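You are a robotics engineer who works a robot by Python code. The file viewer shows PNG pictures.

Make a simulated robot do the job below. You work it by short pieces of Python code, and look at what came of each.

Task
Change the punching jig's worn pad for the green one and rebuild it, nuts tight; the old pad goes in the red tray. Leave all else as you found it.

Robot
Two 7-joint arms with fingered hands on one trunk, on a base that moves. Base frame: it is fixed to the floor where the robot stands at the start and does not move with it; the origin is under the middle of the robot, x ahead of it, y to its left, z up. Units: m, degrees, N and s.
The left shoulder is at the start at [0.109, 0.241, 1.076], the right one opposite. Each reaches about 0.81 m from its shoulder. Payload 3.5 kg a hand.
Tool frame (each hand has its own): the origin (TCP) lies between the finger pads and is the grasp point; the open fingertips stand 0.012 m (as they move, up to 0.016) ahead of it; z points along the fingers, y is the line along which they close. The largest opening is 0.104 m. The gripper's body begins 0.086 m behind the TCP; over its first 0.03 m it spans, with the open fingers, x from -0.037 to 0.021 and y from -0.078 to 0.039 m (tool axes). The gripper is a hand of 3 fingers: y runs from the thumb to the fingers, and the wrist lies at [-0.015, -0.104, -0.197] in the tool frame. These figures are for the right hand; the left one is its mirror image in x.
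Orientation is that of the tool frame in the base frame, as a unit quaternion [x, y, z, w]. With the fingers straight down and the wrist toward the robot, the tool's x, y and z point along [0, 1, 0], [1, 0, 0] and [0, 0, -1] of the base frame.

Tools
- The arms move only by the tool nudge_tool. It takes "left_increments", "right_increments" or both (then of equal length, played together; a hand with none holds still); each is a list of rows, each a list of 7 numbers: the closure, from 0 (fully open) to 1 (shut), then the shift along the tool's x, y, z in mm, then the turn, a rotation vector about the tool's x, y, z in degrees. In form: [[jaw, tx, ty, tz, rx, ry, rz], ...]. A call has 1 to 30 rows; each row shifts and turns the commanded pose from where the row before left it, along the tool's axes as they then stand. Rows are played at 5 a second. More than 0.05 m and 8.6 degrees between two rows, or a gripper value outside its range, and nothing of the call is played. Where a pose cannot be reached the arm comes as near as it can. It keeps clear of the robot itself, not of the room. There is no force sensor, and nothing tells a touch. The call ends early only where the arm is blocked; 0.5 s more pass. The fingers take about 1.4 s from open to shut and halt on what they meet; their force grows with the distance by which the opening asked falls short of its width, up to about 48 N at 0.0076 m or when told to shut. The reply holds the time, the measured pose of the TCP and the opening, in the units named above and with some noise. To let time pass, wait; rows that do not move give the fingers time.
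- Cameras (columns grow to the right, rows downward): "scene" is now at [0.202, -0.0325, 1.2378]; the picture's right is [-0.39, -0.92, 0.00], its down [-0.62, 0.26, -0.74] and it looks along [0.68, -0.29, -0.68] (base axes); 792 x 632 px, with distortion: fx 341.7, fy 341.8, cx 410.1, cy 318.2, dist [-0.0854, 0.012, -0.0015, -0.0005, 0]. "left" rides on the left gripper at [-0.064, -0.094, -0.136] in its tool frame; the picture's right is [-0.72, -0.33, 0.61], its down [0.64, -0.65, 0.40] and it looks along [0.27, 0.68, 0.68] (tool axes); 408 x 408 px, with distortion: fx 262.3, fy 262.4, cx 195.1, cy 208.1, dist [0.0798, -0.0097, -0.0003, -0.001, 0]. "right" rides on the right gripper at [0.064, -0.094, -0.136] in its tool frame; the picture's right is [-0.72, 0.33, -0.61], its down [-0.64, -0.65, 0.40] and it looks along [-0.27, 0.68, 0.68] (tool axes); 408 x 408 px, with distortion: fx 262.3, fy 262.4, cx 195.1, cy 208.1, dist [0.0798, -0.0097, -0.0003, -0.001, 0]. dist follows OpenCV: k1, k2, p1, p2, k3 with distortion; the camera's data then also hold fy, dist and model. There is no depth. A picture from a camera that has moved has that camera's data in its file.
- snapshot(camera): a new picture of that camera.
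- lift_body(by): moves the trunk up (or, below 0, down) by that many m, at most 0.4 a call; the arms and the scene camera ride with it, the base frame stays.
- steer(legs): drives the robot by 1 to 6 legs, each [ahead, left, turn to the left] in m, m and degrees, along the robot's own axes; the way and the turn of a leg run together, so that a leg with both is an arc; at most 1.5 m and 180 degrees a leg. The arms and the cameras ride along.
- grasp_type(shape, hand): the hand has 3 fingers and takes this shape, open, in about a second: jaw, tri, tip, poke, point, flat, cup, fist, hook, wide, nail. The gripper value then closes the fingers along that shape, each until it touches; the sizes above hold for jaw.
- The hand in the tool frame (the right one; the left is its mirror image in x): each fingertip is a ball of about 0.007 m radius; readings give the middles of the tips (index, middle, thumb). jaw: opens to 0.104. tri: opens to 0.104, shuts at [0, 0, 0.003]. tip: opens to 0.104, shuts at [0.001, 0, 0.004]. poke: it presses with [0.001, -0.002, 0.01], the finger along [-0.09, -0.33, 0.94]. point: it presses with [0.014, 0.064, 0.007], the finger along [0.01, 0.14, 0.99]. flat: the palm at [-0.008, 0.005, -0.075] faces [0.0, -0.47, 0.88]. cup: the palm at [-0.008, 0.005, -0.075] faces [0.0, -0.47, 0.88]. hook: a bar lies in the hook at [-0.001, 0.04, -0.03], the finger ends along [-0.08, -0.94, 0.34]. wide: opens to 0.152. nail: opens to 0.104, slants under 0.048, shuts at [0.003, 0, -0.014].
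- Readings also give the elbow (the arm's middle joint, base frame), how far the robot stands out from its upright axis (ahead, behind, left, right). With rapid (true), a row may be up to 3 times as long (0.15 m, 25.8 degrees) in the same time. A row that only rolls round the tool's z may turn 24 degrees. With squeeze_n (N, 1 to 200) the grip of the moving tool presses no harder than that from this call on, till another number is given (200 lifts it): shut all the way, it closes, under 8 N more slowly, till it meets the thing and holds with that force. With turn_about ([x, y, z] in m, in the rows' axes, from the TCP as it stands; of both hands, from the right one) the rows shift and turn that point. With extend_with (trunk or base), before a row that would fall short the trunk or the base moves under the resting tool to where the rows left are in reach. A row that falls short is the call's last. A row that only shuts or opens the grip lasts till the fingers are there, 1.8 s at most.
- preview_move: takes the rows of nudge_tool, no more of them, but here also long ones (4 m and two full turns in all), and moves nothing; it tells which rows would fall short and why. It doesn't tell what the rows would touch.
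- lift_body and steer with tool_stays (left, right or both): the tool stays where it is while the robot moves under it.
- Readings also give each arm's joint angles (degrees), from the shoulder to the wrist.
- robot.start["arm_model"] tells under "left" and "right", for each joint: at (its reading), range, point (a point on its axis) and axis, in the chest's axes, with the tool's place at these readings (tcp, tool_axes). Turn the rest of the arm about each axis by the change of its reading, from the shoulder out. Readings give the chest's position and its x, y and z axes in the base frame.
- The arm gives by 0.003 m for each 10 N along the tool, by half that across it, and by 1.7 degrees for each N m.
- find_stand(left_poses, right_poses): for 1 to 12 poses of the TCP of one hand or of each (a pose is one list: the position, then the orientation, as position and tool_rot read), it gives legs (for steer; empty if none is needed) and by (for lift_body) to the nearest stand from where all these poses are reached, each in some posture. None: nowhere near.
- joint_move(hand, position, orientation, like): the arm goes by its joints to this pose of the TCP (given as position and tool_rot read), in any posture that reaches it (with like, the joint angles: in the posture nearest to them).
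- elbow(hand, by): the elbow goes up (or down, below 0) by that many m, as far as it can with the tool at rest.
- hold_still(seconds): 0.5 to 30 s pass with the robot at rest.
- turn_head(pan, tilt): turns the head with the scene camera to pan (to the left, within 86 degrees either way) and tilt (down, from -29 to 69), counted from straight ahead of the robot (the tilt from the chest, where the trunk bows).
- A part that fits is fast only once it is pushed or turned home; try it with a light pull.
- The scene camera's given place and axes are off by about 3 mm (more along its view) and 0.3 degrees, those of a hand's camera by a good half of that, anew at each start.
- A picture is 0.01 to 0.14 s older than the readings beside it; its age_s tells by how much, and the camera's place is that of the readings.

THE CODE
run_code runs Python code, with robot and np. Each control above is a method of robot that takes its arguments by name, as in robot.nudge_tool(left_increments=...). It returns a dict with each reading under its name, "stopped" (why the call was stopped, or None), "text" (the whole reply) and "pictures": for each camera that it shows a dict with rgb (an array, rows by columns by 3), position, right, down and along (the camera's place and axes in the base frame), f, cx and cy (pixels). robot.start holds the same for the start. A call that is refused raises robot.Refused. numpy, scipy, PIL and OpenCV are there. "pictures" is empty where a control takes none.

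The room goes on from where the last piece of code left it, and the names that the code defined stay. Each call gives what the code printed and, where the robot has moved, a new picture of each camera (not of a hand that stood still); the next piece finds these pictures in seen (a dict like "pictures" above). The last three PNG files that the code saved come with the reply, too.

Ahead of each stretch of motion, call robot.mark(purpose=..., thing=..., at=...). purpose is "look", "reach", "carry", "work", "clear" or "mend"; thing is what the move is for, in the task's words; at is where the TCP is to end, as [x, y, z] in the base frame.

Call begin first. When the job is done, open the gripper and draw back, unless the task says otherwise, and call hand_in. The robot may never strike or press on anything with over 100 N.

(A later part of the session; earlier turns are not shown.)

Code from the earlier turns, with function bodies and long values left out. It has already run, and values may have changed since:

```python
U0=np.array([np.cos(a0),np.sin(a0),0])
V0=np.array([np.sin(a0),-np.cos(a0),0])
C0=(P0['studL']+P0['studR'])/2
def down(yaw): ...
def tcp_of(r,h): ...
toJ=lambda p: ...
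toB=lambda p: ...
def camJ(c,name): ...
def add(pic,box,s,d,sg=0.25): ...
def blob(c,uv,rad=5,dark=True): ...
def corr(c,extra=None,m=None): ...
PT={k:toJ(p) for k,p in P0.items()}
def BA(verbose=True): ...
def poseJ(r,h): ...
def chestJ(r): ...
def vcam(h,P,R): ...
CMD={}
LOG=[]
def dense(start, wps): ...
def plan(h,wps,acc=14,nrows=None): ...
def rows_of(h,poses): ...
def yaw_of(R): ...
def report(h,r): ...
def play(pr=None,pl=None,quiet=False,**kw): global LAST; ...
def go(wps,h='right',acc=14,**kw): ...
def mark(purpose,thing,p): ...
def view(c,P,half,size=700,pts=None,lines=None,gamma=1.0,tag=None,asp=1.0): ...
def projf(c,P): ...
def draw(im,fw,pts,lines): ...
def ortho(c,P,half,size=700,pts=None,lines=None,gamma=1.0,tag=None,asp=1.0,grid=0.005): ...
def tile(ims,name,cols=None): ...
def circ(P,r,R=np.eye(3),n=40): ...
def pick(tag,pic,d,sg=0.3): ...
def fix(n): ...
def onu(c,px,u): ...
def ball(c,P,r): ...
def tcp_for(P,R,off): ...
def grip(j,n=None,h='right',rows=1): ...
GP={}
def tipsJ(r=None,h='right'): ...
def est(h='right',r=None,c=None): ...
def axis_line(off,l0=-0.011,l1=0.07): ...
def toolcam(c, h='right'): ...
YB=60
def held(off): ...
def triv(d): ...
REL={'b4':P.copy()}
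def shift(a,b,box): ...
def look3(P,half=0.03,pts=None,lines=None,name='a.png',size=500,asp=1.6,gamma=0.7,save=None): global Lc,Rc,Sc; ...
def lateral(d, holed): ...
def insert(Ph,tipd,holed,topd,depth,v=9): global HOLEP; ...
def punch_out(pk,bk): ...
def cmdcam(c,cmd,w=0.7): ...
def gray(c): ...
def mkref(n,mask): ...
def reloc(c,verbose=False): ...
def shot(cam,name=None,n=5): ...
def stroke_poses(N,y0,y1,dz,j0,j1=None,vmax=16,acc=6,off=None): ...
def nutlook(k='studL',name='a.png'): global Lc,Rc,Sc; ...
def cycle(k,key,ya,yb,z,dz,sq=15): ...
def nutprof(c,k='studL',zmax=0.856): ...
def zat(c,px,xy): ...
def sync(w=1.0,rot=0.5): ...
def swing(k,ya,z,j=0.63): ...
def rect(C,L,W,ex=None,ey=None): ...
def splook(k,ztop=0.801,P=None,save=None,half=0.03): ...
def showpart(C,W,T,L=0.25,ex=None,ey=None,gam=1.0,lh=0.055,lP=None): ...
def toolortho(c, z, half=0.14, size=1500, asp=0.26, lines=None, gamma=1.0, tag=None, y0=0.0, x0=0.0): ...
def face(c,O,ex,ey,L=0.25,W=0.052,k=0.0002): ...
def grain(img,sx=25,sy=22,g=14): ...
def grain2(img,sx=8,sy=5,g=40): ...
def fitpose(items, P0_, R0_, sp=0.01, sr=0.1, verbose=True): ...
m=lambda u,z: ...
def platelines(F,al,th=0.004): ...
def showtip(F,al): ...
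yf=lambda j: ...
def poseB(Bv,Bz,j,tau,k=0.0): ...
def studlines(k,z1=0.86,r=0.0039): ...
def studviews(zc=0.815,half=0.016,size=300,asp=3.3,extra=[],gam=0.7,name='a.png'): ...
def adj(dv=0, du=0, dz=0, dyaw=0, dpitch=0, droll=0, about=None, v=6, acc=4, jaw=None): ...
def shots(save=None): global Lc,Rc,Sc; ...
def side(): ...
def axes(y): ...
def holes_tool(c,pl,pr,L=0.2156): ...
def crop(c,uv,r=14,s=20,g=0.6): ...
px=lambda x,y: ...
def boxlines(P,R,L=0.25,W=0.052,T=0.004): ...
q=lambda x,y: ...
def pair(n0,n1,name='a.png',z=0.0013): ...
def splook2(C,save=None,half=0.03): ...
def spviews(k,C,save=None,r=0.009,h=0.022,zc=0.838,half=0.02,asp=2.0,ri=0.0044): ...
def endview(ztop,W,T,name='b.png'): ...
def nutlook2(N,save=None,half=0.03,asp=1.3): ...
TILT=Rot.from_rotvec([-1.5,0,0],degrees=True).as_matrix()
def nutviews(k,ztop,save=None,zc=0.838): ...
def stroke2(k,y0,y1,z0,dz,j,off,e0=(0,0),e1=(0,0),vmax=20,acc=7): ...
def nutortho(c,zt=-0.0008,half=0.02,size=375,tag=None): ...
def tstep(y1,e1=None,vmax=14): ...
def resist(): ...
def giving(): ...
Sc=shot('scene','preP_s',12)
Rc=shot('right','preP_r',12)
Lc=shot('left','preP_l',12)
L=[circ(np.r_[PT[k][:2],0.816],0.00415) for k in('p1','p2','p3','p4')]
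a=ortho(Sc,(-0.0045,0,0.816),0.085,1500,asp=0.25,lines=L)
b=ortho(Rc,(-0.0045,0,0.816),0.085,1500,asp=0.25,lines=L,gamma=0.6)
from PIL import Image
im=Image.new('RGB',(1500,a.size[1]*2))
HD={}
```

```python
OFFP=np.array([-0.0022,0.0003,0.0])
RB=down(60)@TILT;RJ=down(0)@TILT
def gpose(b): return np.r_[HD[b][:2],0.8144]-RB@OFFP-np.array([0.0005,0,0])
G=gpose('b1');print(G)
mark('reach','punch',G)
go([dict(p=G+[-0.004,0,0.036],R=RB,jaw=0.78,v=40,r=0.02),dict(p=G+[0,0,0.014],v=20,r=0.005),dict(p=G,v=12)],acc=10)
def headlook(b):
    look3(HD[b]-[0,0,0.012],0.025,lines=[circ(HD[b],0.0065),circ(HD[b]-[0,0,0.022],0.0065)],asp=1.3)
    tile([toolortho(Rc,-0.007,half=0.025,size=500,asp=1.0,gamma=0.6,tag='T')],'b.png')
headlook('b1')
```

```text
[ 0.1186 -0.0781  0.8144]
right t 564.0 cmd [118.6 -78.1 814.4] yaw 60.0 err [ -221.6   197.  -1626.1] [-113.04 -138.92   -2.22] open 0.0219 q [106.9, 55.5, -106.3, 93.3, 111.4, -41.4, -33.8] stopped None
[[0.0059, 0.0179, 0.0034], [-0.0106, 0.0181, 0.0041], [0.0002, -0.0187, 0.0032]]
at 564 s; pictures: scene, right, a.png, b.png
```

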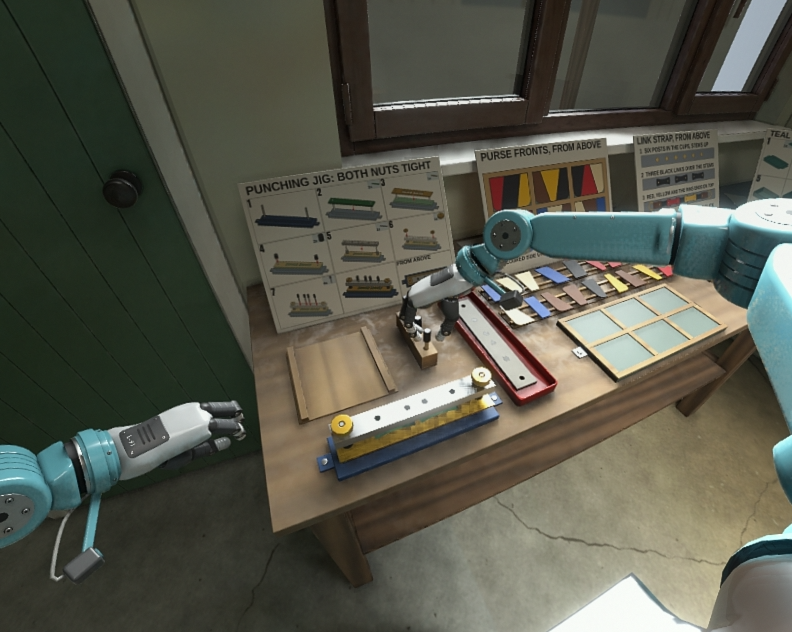

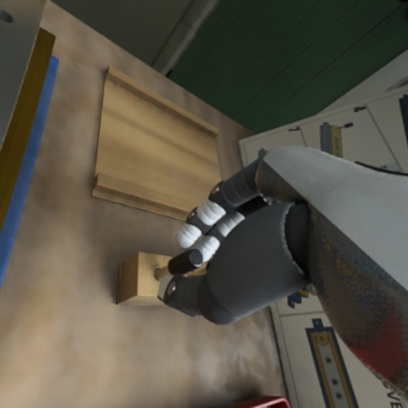

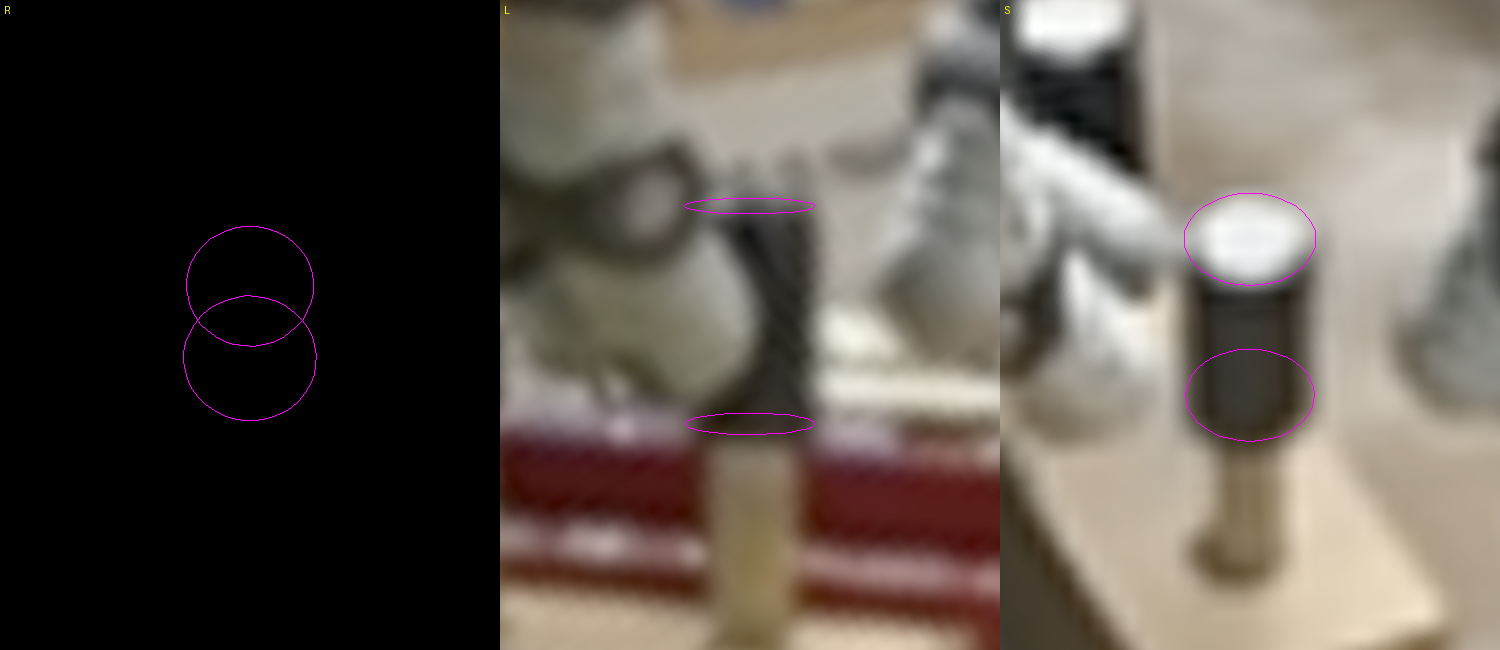

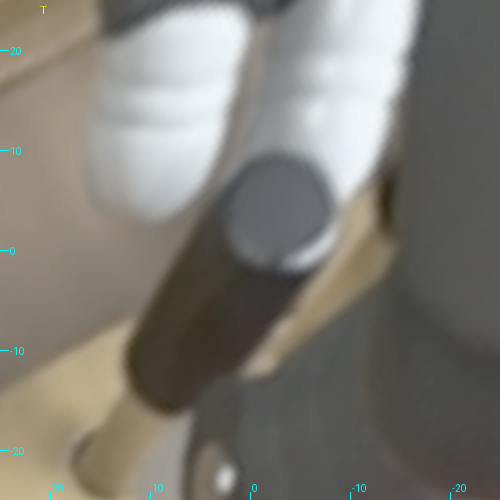

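```python
import linecache,re
RJ=np.array([V0,U0,[0,0,1.]]).T;print(RJ.round(4),C0)
RP=down(0)@TILT
for h,cmd,r in (LOG[2],LOG[21],LOG[-2],LOG[-1]): print(((poseJ(r,h)[0]-cmd[0])*1e3).round(1))
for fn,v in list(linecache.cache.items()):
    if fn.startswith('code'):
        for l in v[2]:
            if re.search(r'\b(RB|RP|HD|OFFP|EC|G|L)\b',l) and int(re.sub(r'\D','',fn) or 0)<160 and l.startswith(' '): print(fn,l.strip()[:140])
headlook('b1')
```

```text
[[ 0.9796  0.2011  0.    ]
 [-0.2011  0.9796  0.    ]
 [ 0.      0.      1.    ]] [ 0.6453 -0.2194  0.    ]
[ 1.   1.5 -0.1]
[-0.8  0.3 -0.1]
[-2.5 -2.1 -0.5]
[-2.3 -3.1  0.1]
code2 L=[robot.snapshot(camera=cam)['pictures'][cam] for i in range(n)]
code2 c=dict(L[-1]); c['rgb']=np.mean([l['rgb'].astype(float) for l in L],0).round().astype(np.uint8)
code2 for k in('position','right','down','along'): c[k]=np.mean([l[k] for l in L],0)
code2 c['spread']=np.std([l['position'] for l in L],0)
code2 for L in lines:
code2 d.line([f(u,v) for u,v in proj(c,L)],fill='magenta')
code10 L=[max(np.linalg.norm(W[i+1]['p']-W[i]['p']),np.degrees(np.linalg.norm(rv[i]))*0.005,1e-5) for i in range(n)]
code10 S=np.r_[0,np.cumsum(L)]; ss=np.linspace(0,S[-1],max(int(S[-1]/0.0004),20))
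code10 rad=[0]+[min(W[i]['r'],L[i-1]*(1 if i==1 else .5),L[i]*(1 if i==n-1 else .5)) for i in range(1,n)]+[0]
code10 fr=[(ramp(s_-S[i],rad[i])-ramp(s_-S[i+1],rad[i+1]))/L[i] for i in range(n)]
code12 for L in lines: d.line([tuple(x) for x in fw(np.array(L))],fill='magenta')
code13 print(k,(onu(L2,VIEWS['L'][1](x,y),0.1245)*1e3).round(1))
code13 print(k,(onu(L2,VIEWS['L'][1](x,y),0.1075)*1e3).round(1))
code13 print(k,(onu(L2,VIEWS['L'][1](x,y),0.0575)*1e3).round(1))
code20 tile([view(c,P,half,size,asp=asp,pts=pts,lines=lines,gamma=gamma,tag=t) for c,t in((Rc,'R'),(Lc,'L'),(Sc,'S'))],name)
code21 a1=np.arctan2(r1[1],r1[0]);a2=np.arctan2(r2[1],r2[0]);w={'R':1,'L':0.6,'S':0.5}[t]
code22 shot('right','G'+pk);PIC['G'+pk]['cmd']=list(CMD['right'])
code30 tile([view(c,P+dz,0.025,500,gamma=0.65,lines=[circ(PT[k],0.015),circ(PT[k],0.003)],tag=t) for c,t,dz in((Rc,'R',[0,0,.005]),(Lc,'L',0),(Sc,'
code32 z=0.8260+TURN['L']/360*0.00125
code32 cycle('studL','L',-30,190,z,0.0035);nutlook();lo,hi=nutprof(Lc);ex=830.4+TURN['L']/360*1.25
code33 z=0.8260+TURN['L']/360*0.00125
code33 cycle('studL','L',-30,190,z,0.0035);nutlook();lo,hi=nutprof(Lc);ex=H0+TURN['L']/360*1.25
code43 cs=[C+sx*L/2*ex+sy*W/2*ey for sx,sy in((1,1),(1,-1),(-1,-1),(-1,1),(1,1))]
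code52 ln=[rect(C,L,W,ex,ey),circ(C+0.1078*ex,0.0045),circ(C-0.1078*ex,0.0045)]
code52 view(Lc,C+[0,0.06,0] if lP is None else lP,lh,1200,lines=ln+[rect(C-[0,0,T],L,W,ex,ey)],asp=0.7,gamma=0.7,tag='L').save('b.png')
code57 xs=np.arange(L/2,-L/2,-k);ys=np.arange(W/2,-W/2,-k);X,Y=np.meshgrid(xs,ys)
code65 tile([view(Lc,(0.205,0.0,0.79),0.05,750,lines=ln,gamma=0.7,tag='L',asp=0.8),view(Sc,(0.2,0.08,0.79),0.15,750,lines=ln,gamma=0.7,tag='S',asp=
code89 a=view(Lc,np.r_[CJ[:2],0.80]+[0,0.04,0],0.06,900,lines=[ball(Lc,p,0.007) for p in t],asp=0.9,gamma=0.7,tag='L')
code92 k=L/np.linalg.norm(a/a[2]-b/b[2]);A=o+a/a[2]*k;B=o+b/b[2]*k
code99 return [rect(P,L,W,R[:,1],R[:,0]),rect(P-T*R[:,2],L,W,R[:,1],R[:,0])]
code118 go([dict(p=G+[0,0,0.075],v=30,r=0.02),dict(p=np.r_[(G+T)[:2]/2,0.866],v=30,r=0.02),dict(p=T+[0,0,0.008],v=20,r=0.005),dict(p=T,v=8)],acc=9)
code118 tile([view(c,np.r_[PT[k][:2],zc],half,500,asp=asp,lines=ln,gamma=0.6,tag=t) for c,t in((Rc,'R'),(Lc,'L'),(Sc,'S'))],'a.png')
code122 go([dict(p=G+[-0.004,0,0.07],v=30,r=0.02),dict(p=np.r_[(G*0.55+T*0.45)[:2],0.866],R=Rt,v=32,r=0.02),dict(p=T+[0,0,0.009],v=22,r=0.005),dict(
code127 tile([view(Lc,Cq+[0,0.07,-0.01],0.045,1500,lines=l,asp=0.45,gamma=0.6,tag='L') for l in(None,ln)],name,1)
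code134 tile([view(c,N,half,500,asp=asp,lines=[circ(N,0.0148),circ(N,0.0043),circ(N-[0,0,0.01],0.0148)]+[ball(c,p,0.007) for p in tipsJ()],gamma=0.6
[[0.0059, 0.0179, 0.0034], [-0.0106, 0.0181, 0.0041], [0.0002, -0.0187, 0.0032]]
at 564 s; pictures: a.png, b.png
```

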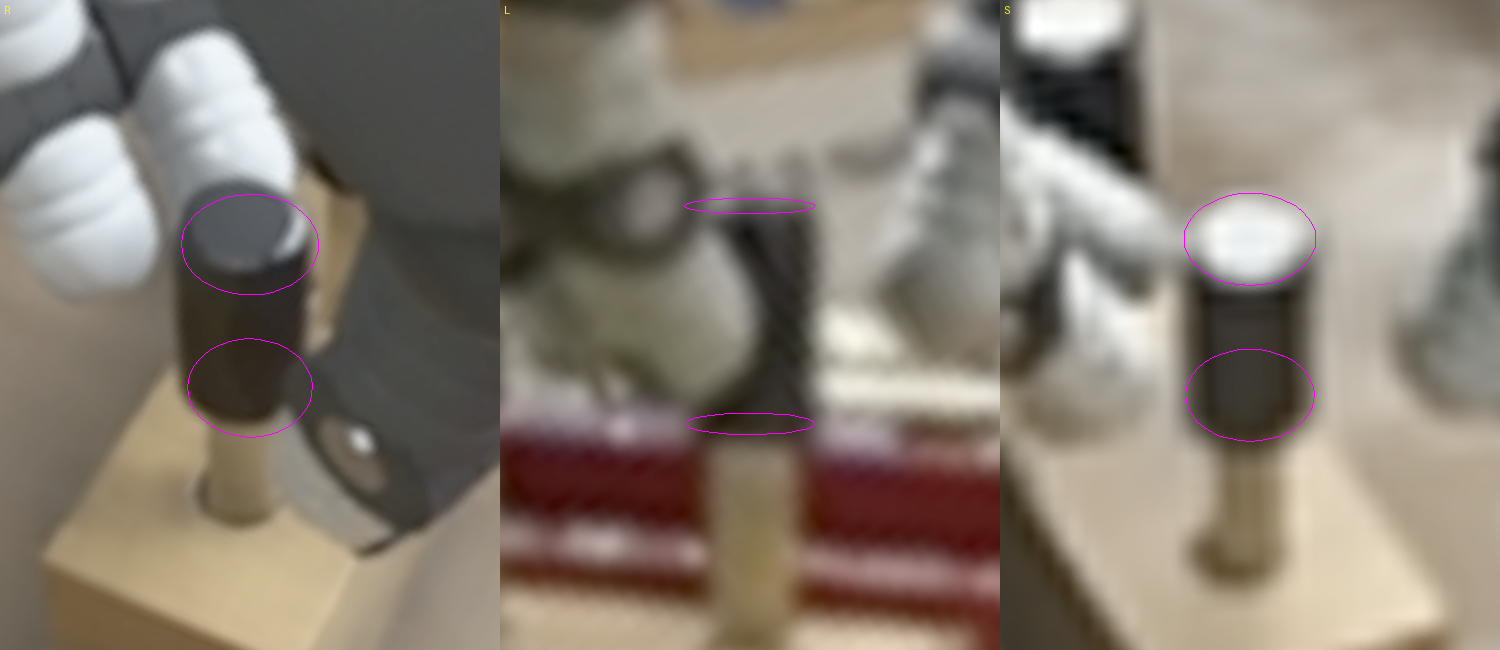

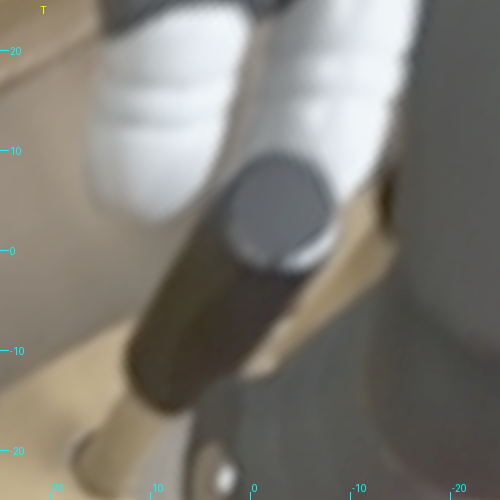

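```python
P,R,j=CMD['right'];d=R@np.array([-0.0004,0.0034,0]);d[2]=0
BIAS=d.copy();print(d)
play([(P+0.6*d,R,j),(P+d,R,j),(P+d,R,1.0)],squeeze_n=12)
headlook('b1')
```

```text
[0.002  0.0027 0.    ]
right t 565.8 cmd [120.7 -75.4 814.4] yaw 60.0 err [-1.9 -1.7 -0.9] [-0.24  0.12 -0.13] open 0.0065 q [106.7, 54.8, -106.2, 92.9, 111.3, -41.3, -33.5] stopped None
[[0.0057, 0.0112, 0.0044], [-0.0116, 0.01, 0.0043], [0.0003, -0.0105, 0.0026]]
at 566 s; pictures: scene, right, a.png, b.png
```

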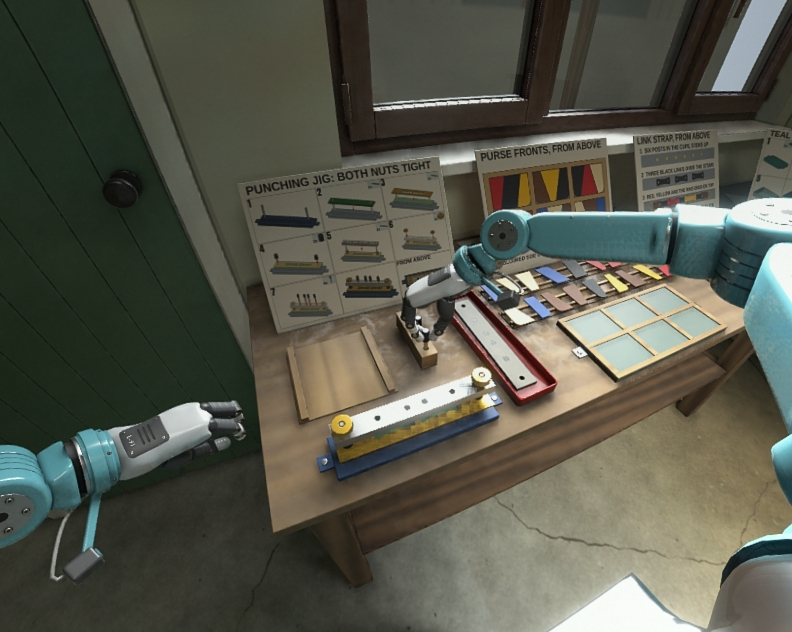

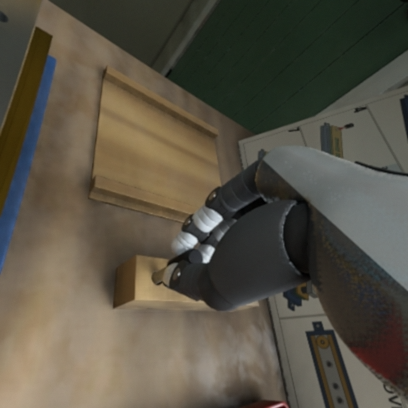

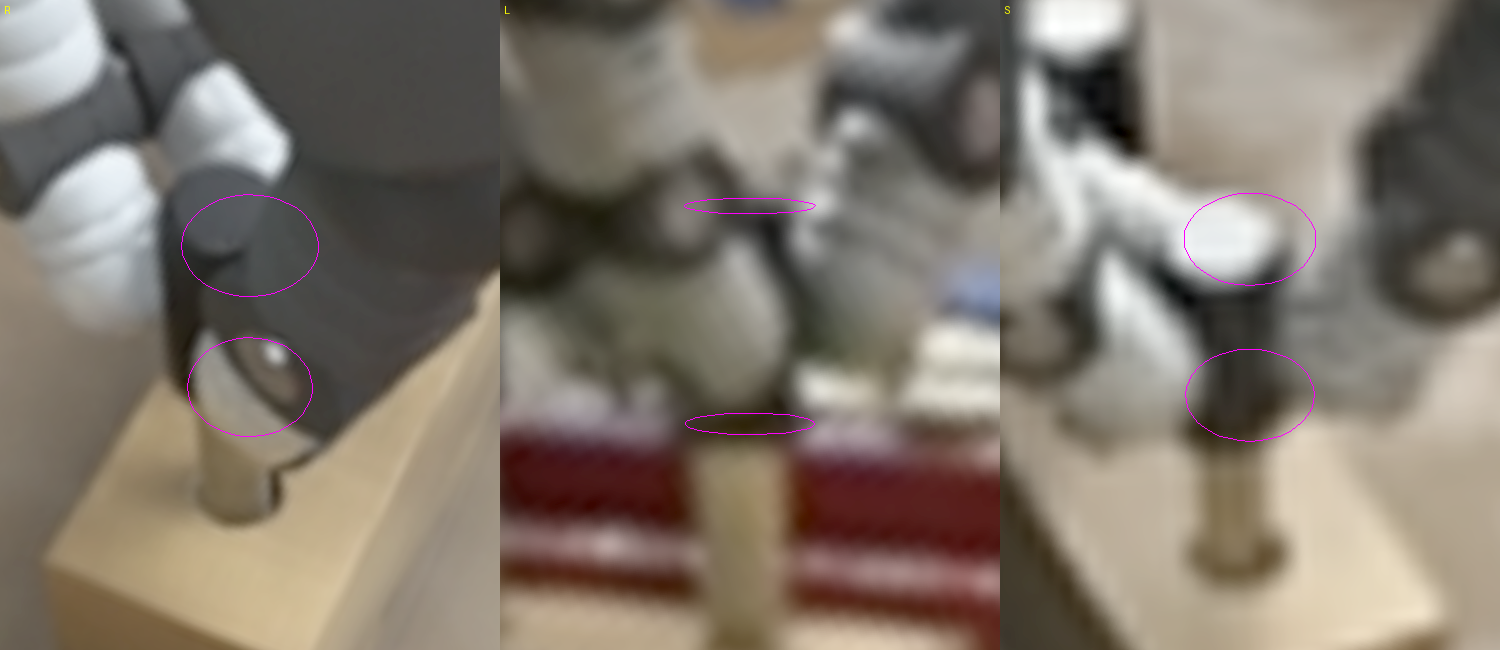

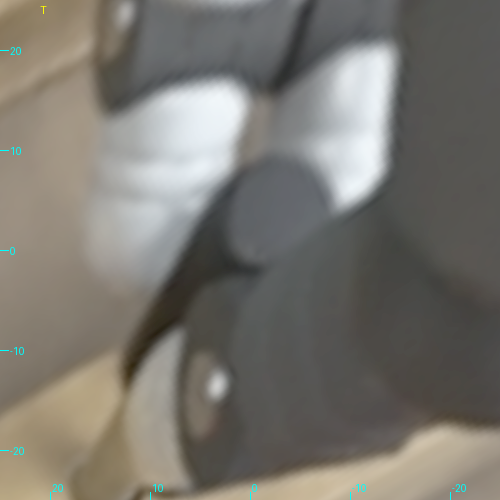

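```python
HOLE={k:np.r_[PT[k][:2]+np.array([-0.0003,0.0004]),0.816] for k in('p1','p2','p3','p4')}
def carry(pk,off=(0.0009,0.0042)):
    P=CMD['right'][0].copy();T=np.r_[HOLE[pk][:2]+np.array(off),0.8905]
    mark('carry','punch',np.r_[T[:2],0.8435])
    go([dict(p=P+[0,0,0.03],v=16,r=0.001),dict(p=P+[0,0,0.085],v=30,r=0.03),dict(p=T+[0,0,0.016],R=RP,v=36,r=0.012),dict(p=T,v=10)],acc=9)
def plook(pk,zc=0.838,half=0.028,asp=1.75):
    H=HOLE[pk]
    look3(np.r_[H[:2],zc],half,lines=[circ(H,0.00415),np.array([H,H+[0,0,0.085]])],asp=asp,gamma=0.6)
carry('p1');plook('p1')
```

```text
right t 569.6 cmd [ -3.2  61.3 890.5] yaw -0.0 err [-2.1 -2.3  0.8] [ 0.2  0.3 -0. ] open 0.0058 q [126.9, 31.0, -109.7, 136.0, 60.2, -81.3, 109.9] stopped None
[[0.0055, 0.0098, 0.0036], [-0.0116, 0.01, 0.0043], [0.0003, -0.0105, 0.0026]]
at 570 s; pictures: scene, right, a.png
```

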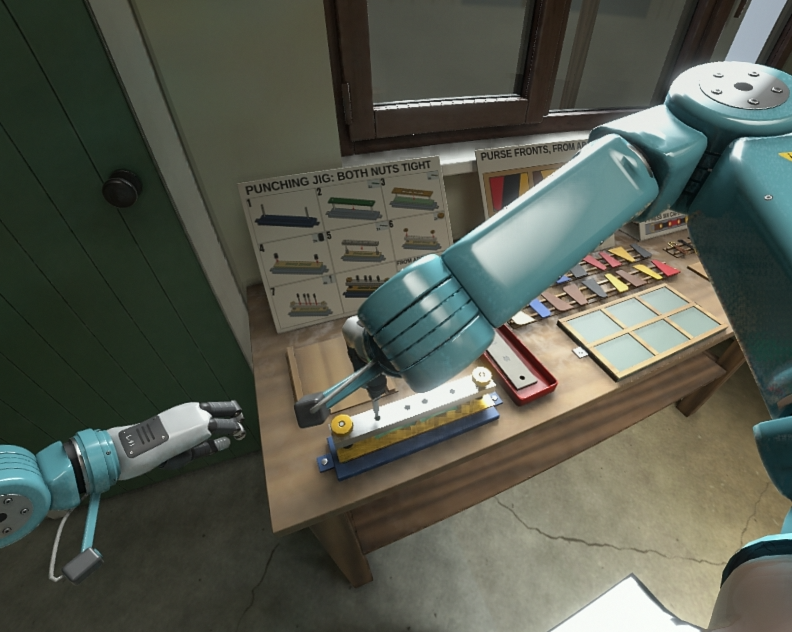

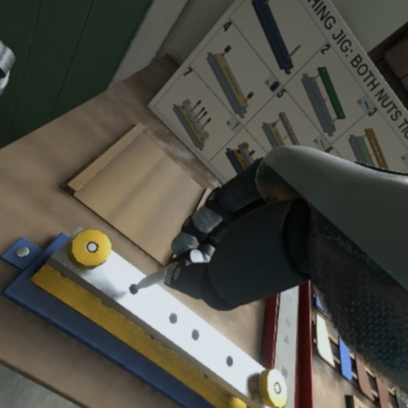

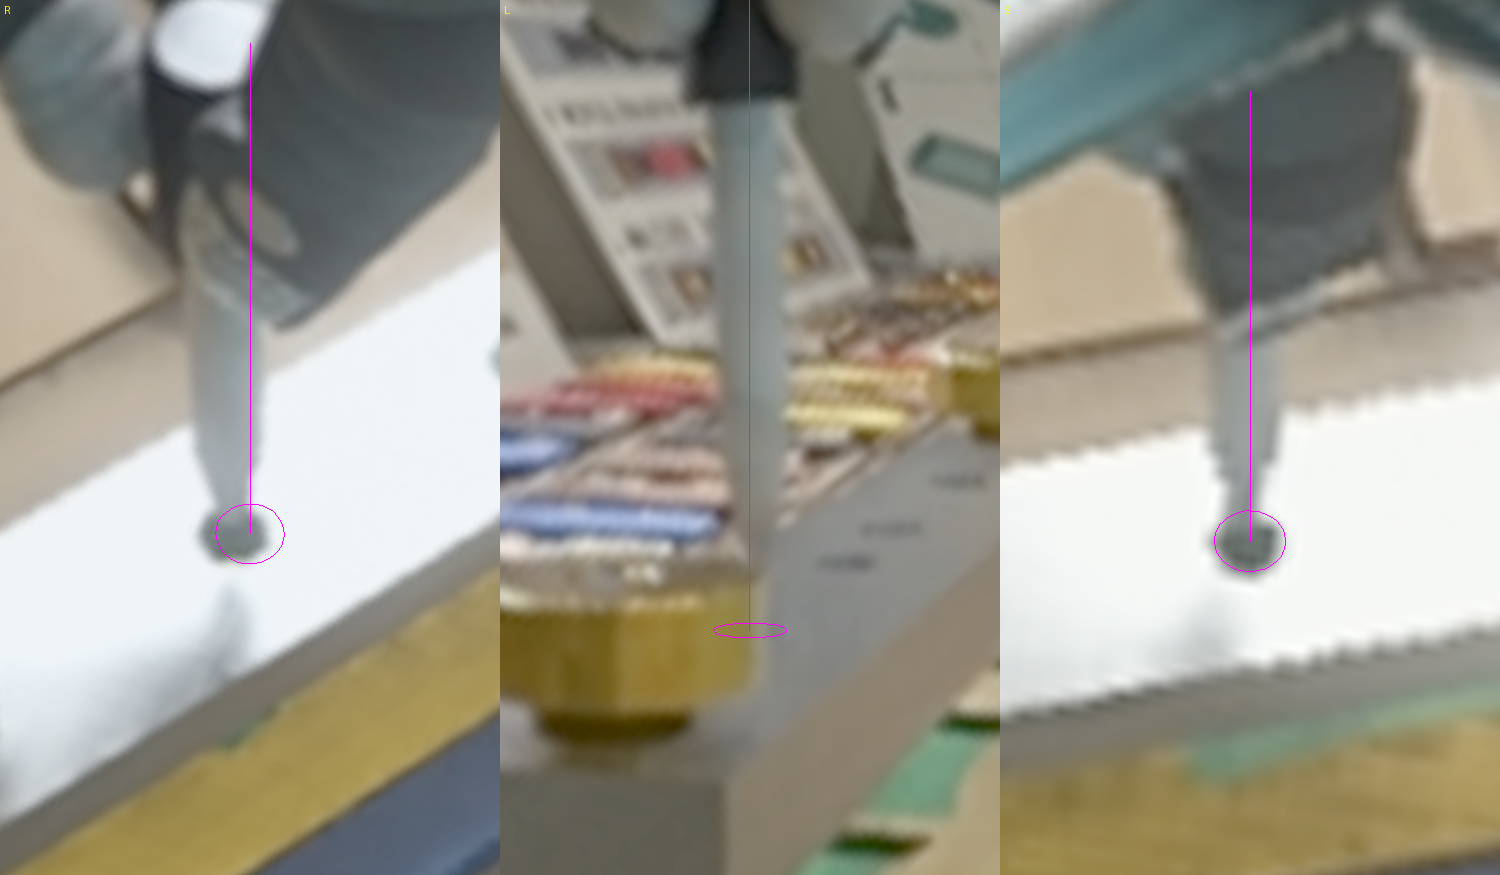

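```python
def pins(dt,dh,zend=0.862):
    P=CMD['right'][0].copy();dt=np.r_[dt,0]*1e-3;dh=np.r_[dh,0]*1e-3
    go([dict(p=P-dt-[0,0,0.003],v=5,r=0.002),dict(p=P-dt-[0,0,0.014],v=6,r=0.004),dict(p=np.r_[(P-dh)[:2],zend],v=7)],acc=5)
pins((0.0,0.0),(1.3,0.6));plook('p1',zc=0.825)
```

```text
right t 571.1 cmd [ -4.5  60.7 862. ] yaw -0.0 err [-1.9 -2.6 -0.4] [0.22 0.14 0.16] open 0.0058 q [124.0, 29.7, -113.4, 136.4, 54.5, -80.7, 113.0] stopped None
[[0.0067, 0.0104, 0.0032], [-0.0116, 0.01, 0.0043], [0.0003, -0.0105, 0.0026]]
at 571 s; pictures: scene, right, a.png
```

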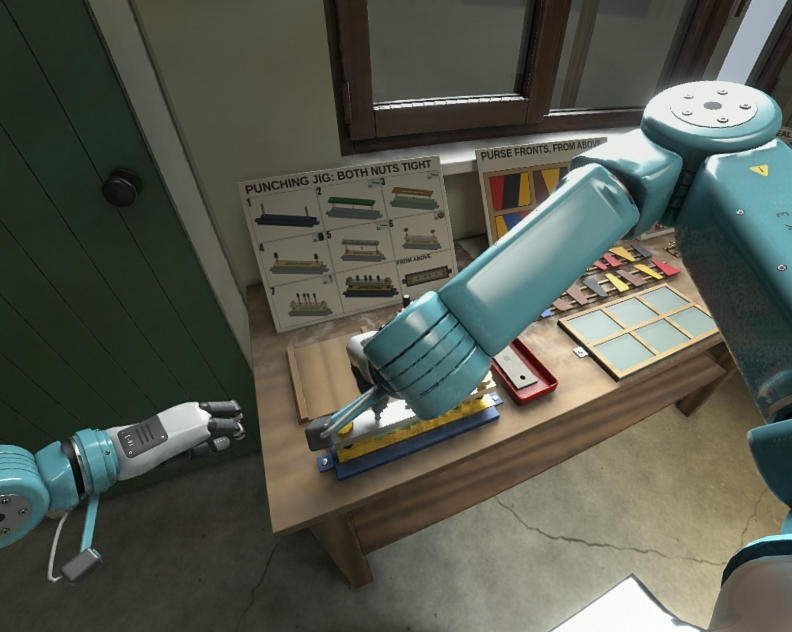

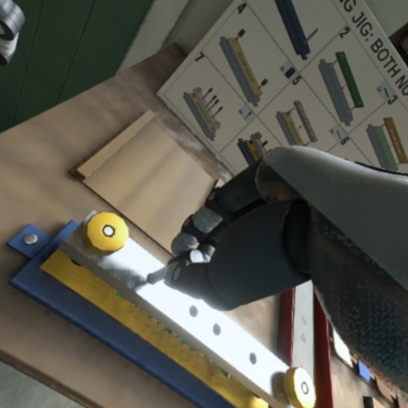

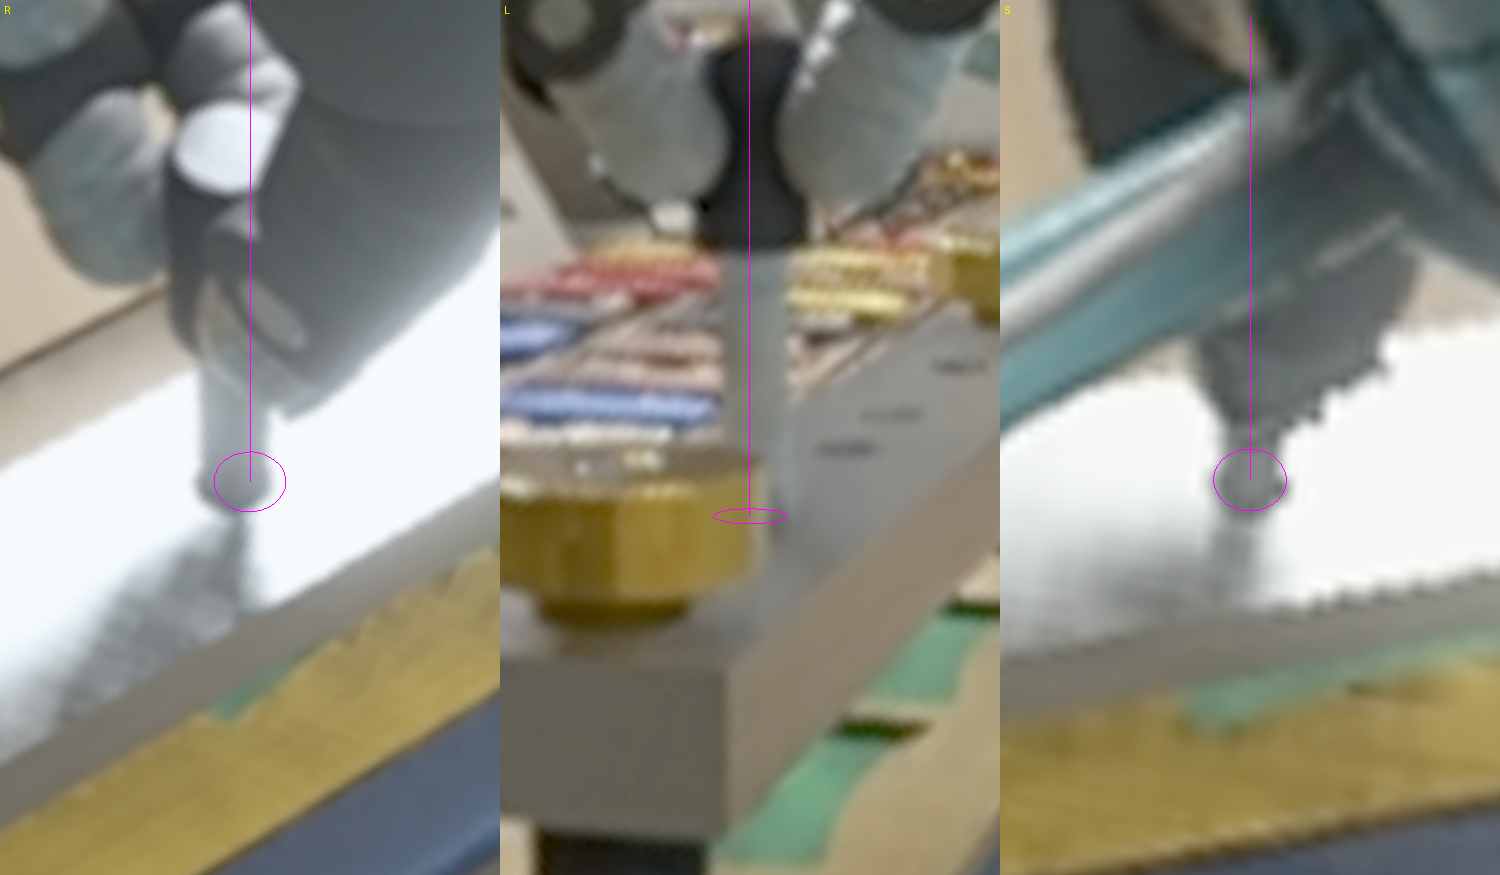

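```python
def pseat(pk,d=(0,0)):
    P=CMD['right'][0].copy();T=np.r_[P[:2]+np.array(d)*1e-3,0.8428]
    pp=plan('right',[dict(p=T,v=7)],5)
    play(pp+[(T,RP,0.78)])
    H=HOLE[pk]
    look3(np.r_[H[:2],0.815],0.03,lines=[circ(H,0.00415),circ(np.r_[H[:2],0.8495],0.0065),circ(np.r_[H[:2],0.8275],0.0065),circ(np.r_[H[:2],0.7745],0.002)],asp=1.75,gamma=0.6)
pseat('p1',(-0.5,0))
```

```text
right t 573.2 cmd [ -5.   60.7 842.8] yaw 0.0 err [-2.9 -2.8  0. ] [0.22 0.14 0.16] open 0.0216 q [121.3, 29.2, -115.1, 136.1, 50.6, -80.9, 114.5] stopped None
[[0.0063, 0.0178, 0.0035], [-0.0111, 0.0171, 0.0035], [0.0, -0.0198, 0.0029]]
at 573 s; pictures: scene, right, a.png
```

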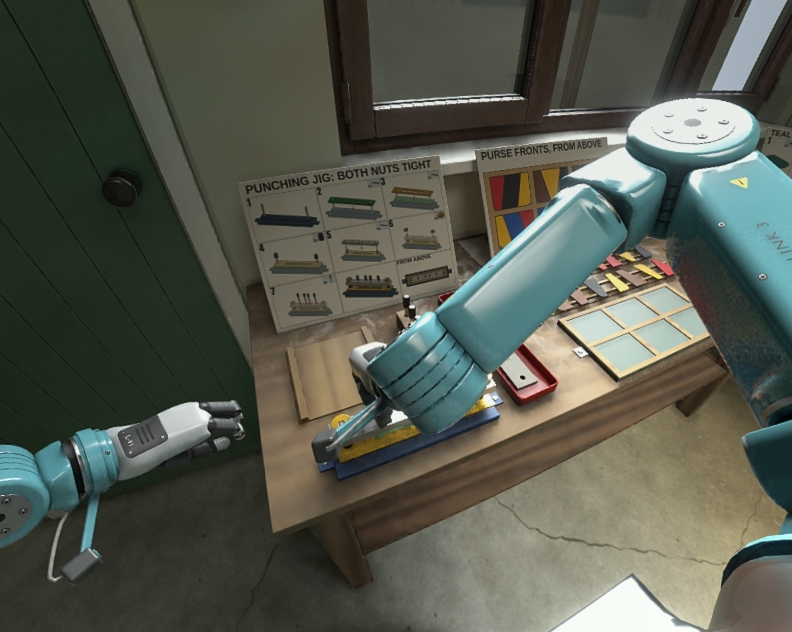

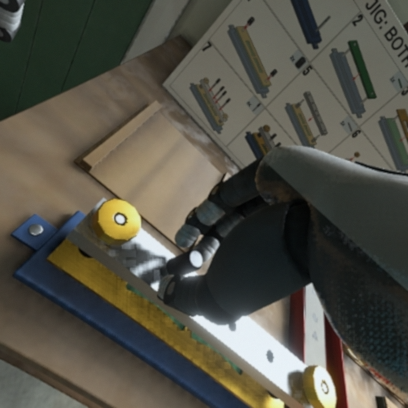

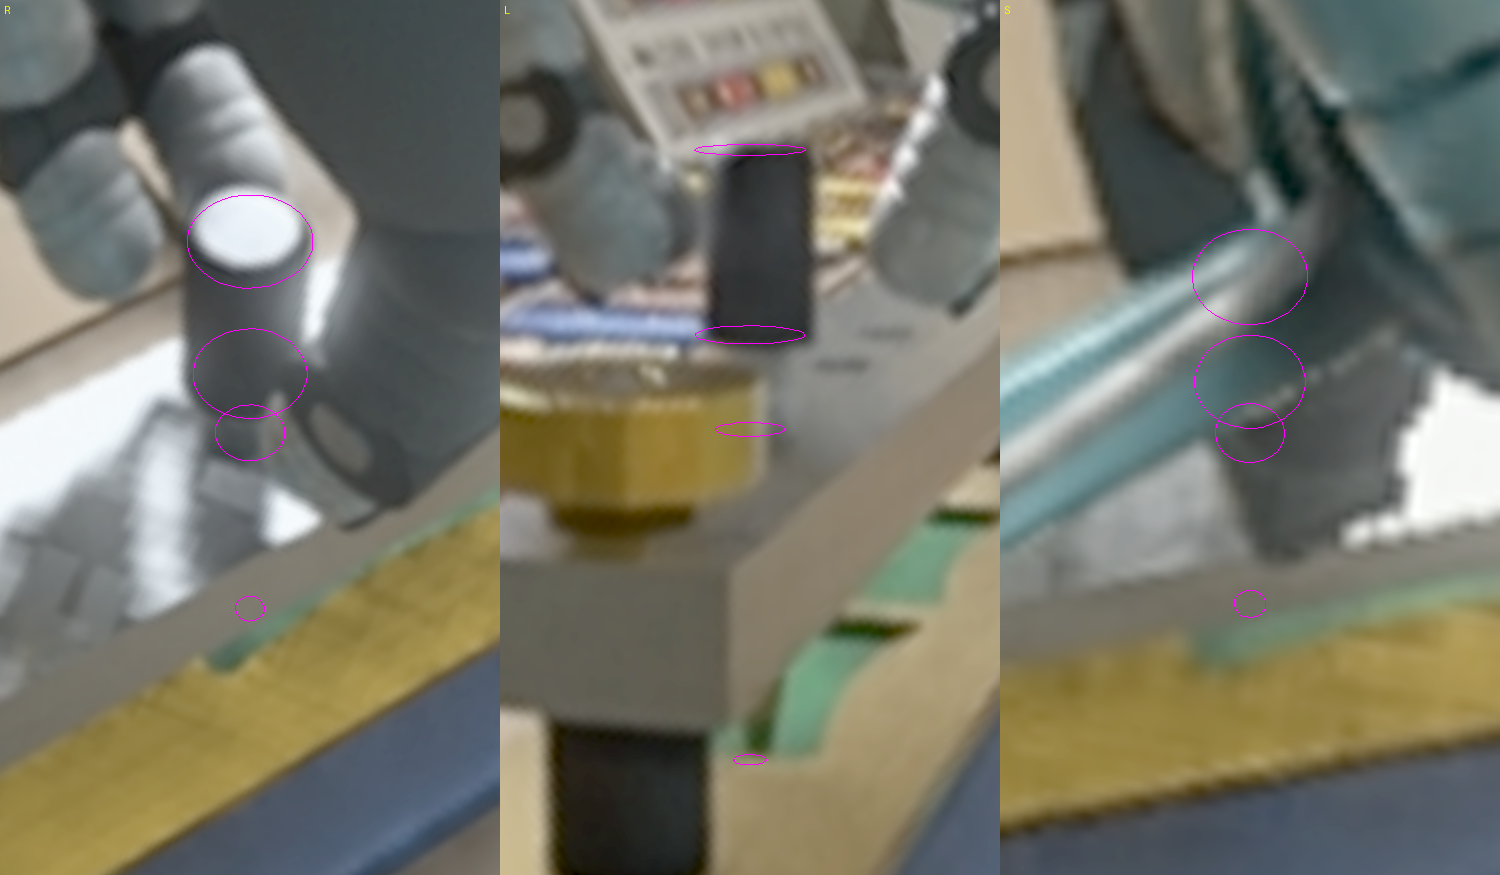

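```python
BIAS=np.array([0.0020,0.0021,0])
OFFP=np.array([-0.0026,0.0014,0.0])
def fetch(b,pk_prev):
    aim=PT[b][:2]+0.6*(HD[b][:2]-PT[b][:2])
    G=np.r_[aim,0.8147]-RB@OFFP+BIAS;G[2]=0.8147
    P=CMD['right'][0].copy()
    mark('clear','punch',P+[0,0,0.03])
    mark('reach','punch',G)
    go([dict(p=P+[0,0,0.040],v=22,r=0.016),dict(p=G+[-0.002,0,0.055],R=RB,jaw=0.78,v=40,r=0.028),dict(p=G+[0,0,0.012],v=22,r=0.005),dict(p=G,v=10)],acc=10)
    headlook(b)
fetch('b2','p1')
```

```text
right t 576.7 cmd [154.9 -75.8 814.7] yaw 60.0 err [-2.1 -1.5  1.1] [-0.15 -0.02  0.27] open 0.0214 q [107.9, 49.0, -108.3, 82.2, 120.0, -42.5, -41.8] stopped None
[[0.0063, 0.0178, 0.0035], [-0.0111, 0.0171, 0.0035], [0.0, -0.0198, 0.0029]]
at 577 s; pictures: scene, right, a.png, b.png
```

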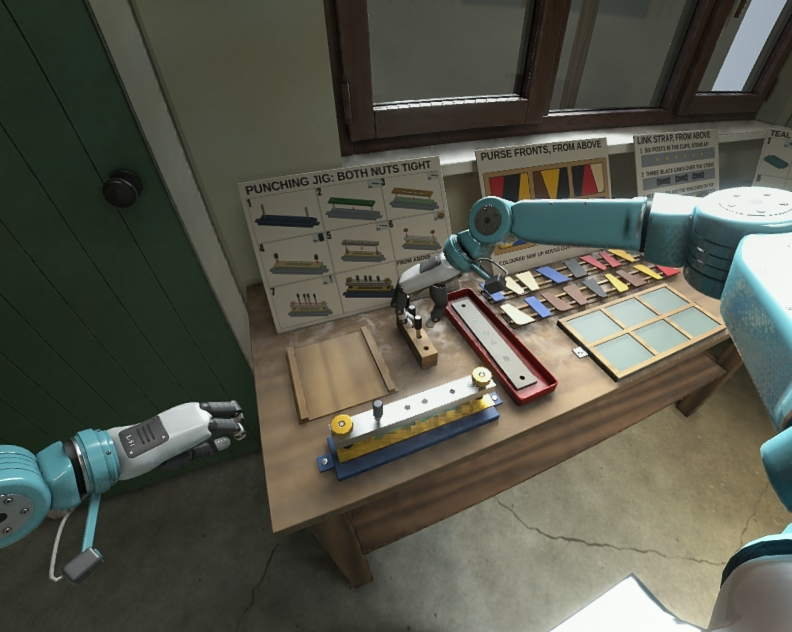

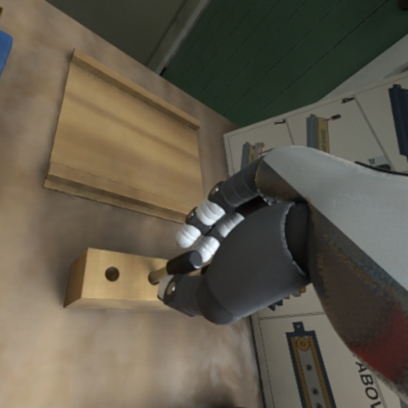

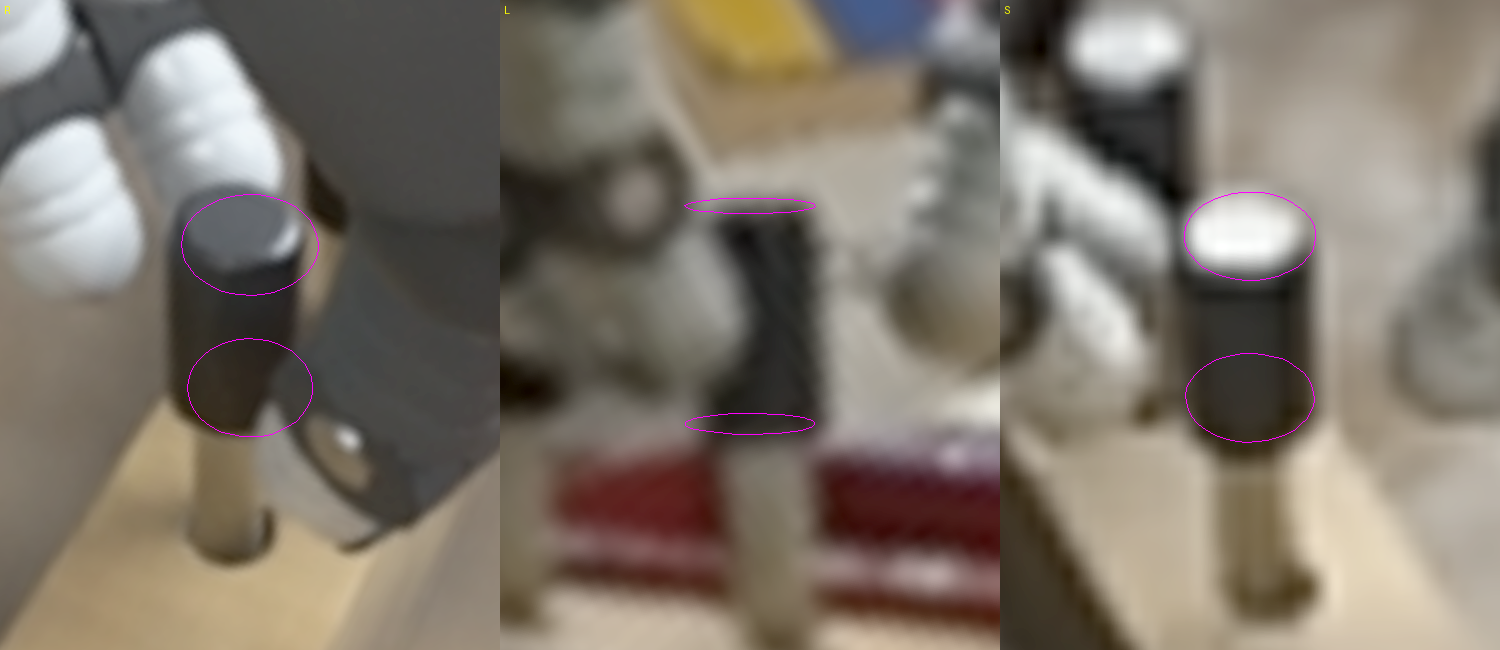

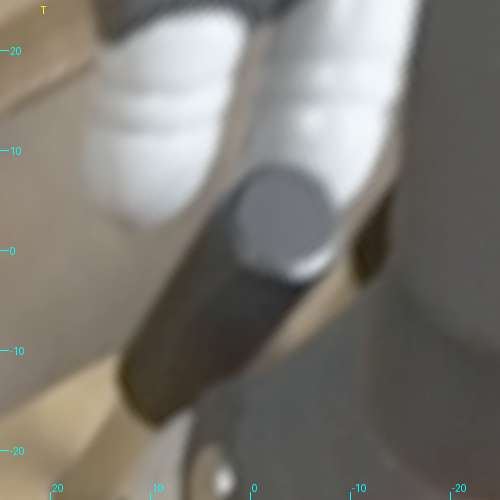

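```python
r=grip(1.0,12)
t=np.array(r['right_fingertips'])
assert t[2,1]<-0.009 and t[:2,1].mean()>0.007
carry('p2',(0.0015,0.0027));plook('p2')
```

```text
right t 577.8 cmd [154.9 -75.8 814.7] yaw 60.0 err [-2.1 -1.5  1.3] [-0.03 -0.04  0.13] open 0.004 q [107.9, 49.0, -108.3, 82.2, 120.0, -42.6, -41.7] stopped None
tips [[0.0054, 0.0058, 0.0056], [-0.0106, 0.0094, 0.0039], [0.0, -0.0125, 0.0025]]
right t 581.7 cmd [ -2.6  15.  890.5] yaw 0.0 err [-1.8 -3.4 -1.4] [0.05 0.12 0.32] open 0.0033 q [132.8, 40.4, -116.4, 140.6, 58.8, -76.0, 105.7] stopped None
[[0.0055, 0.0063, 0.0026], [-0.012, 0.0098, 0.0051], [0.0007, -0.0106, 0.0032]]
at 582 s; pictures: scene, right, a.png
```

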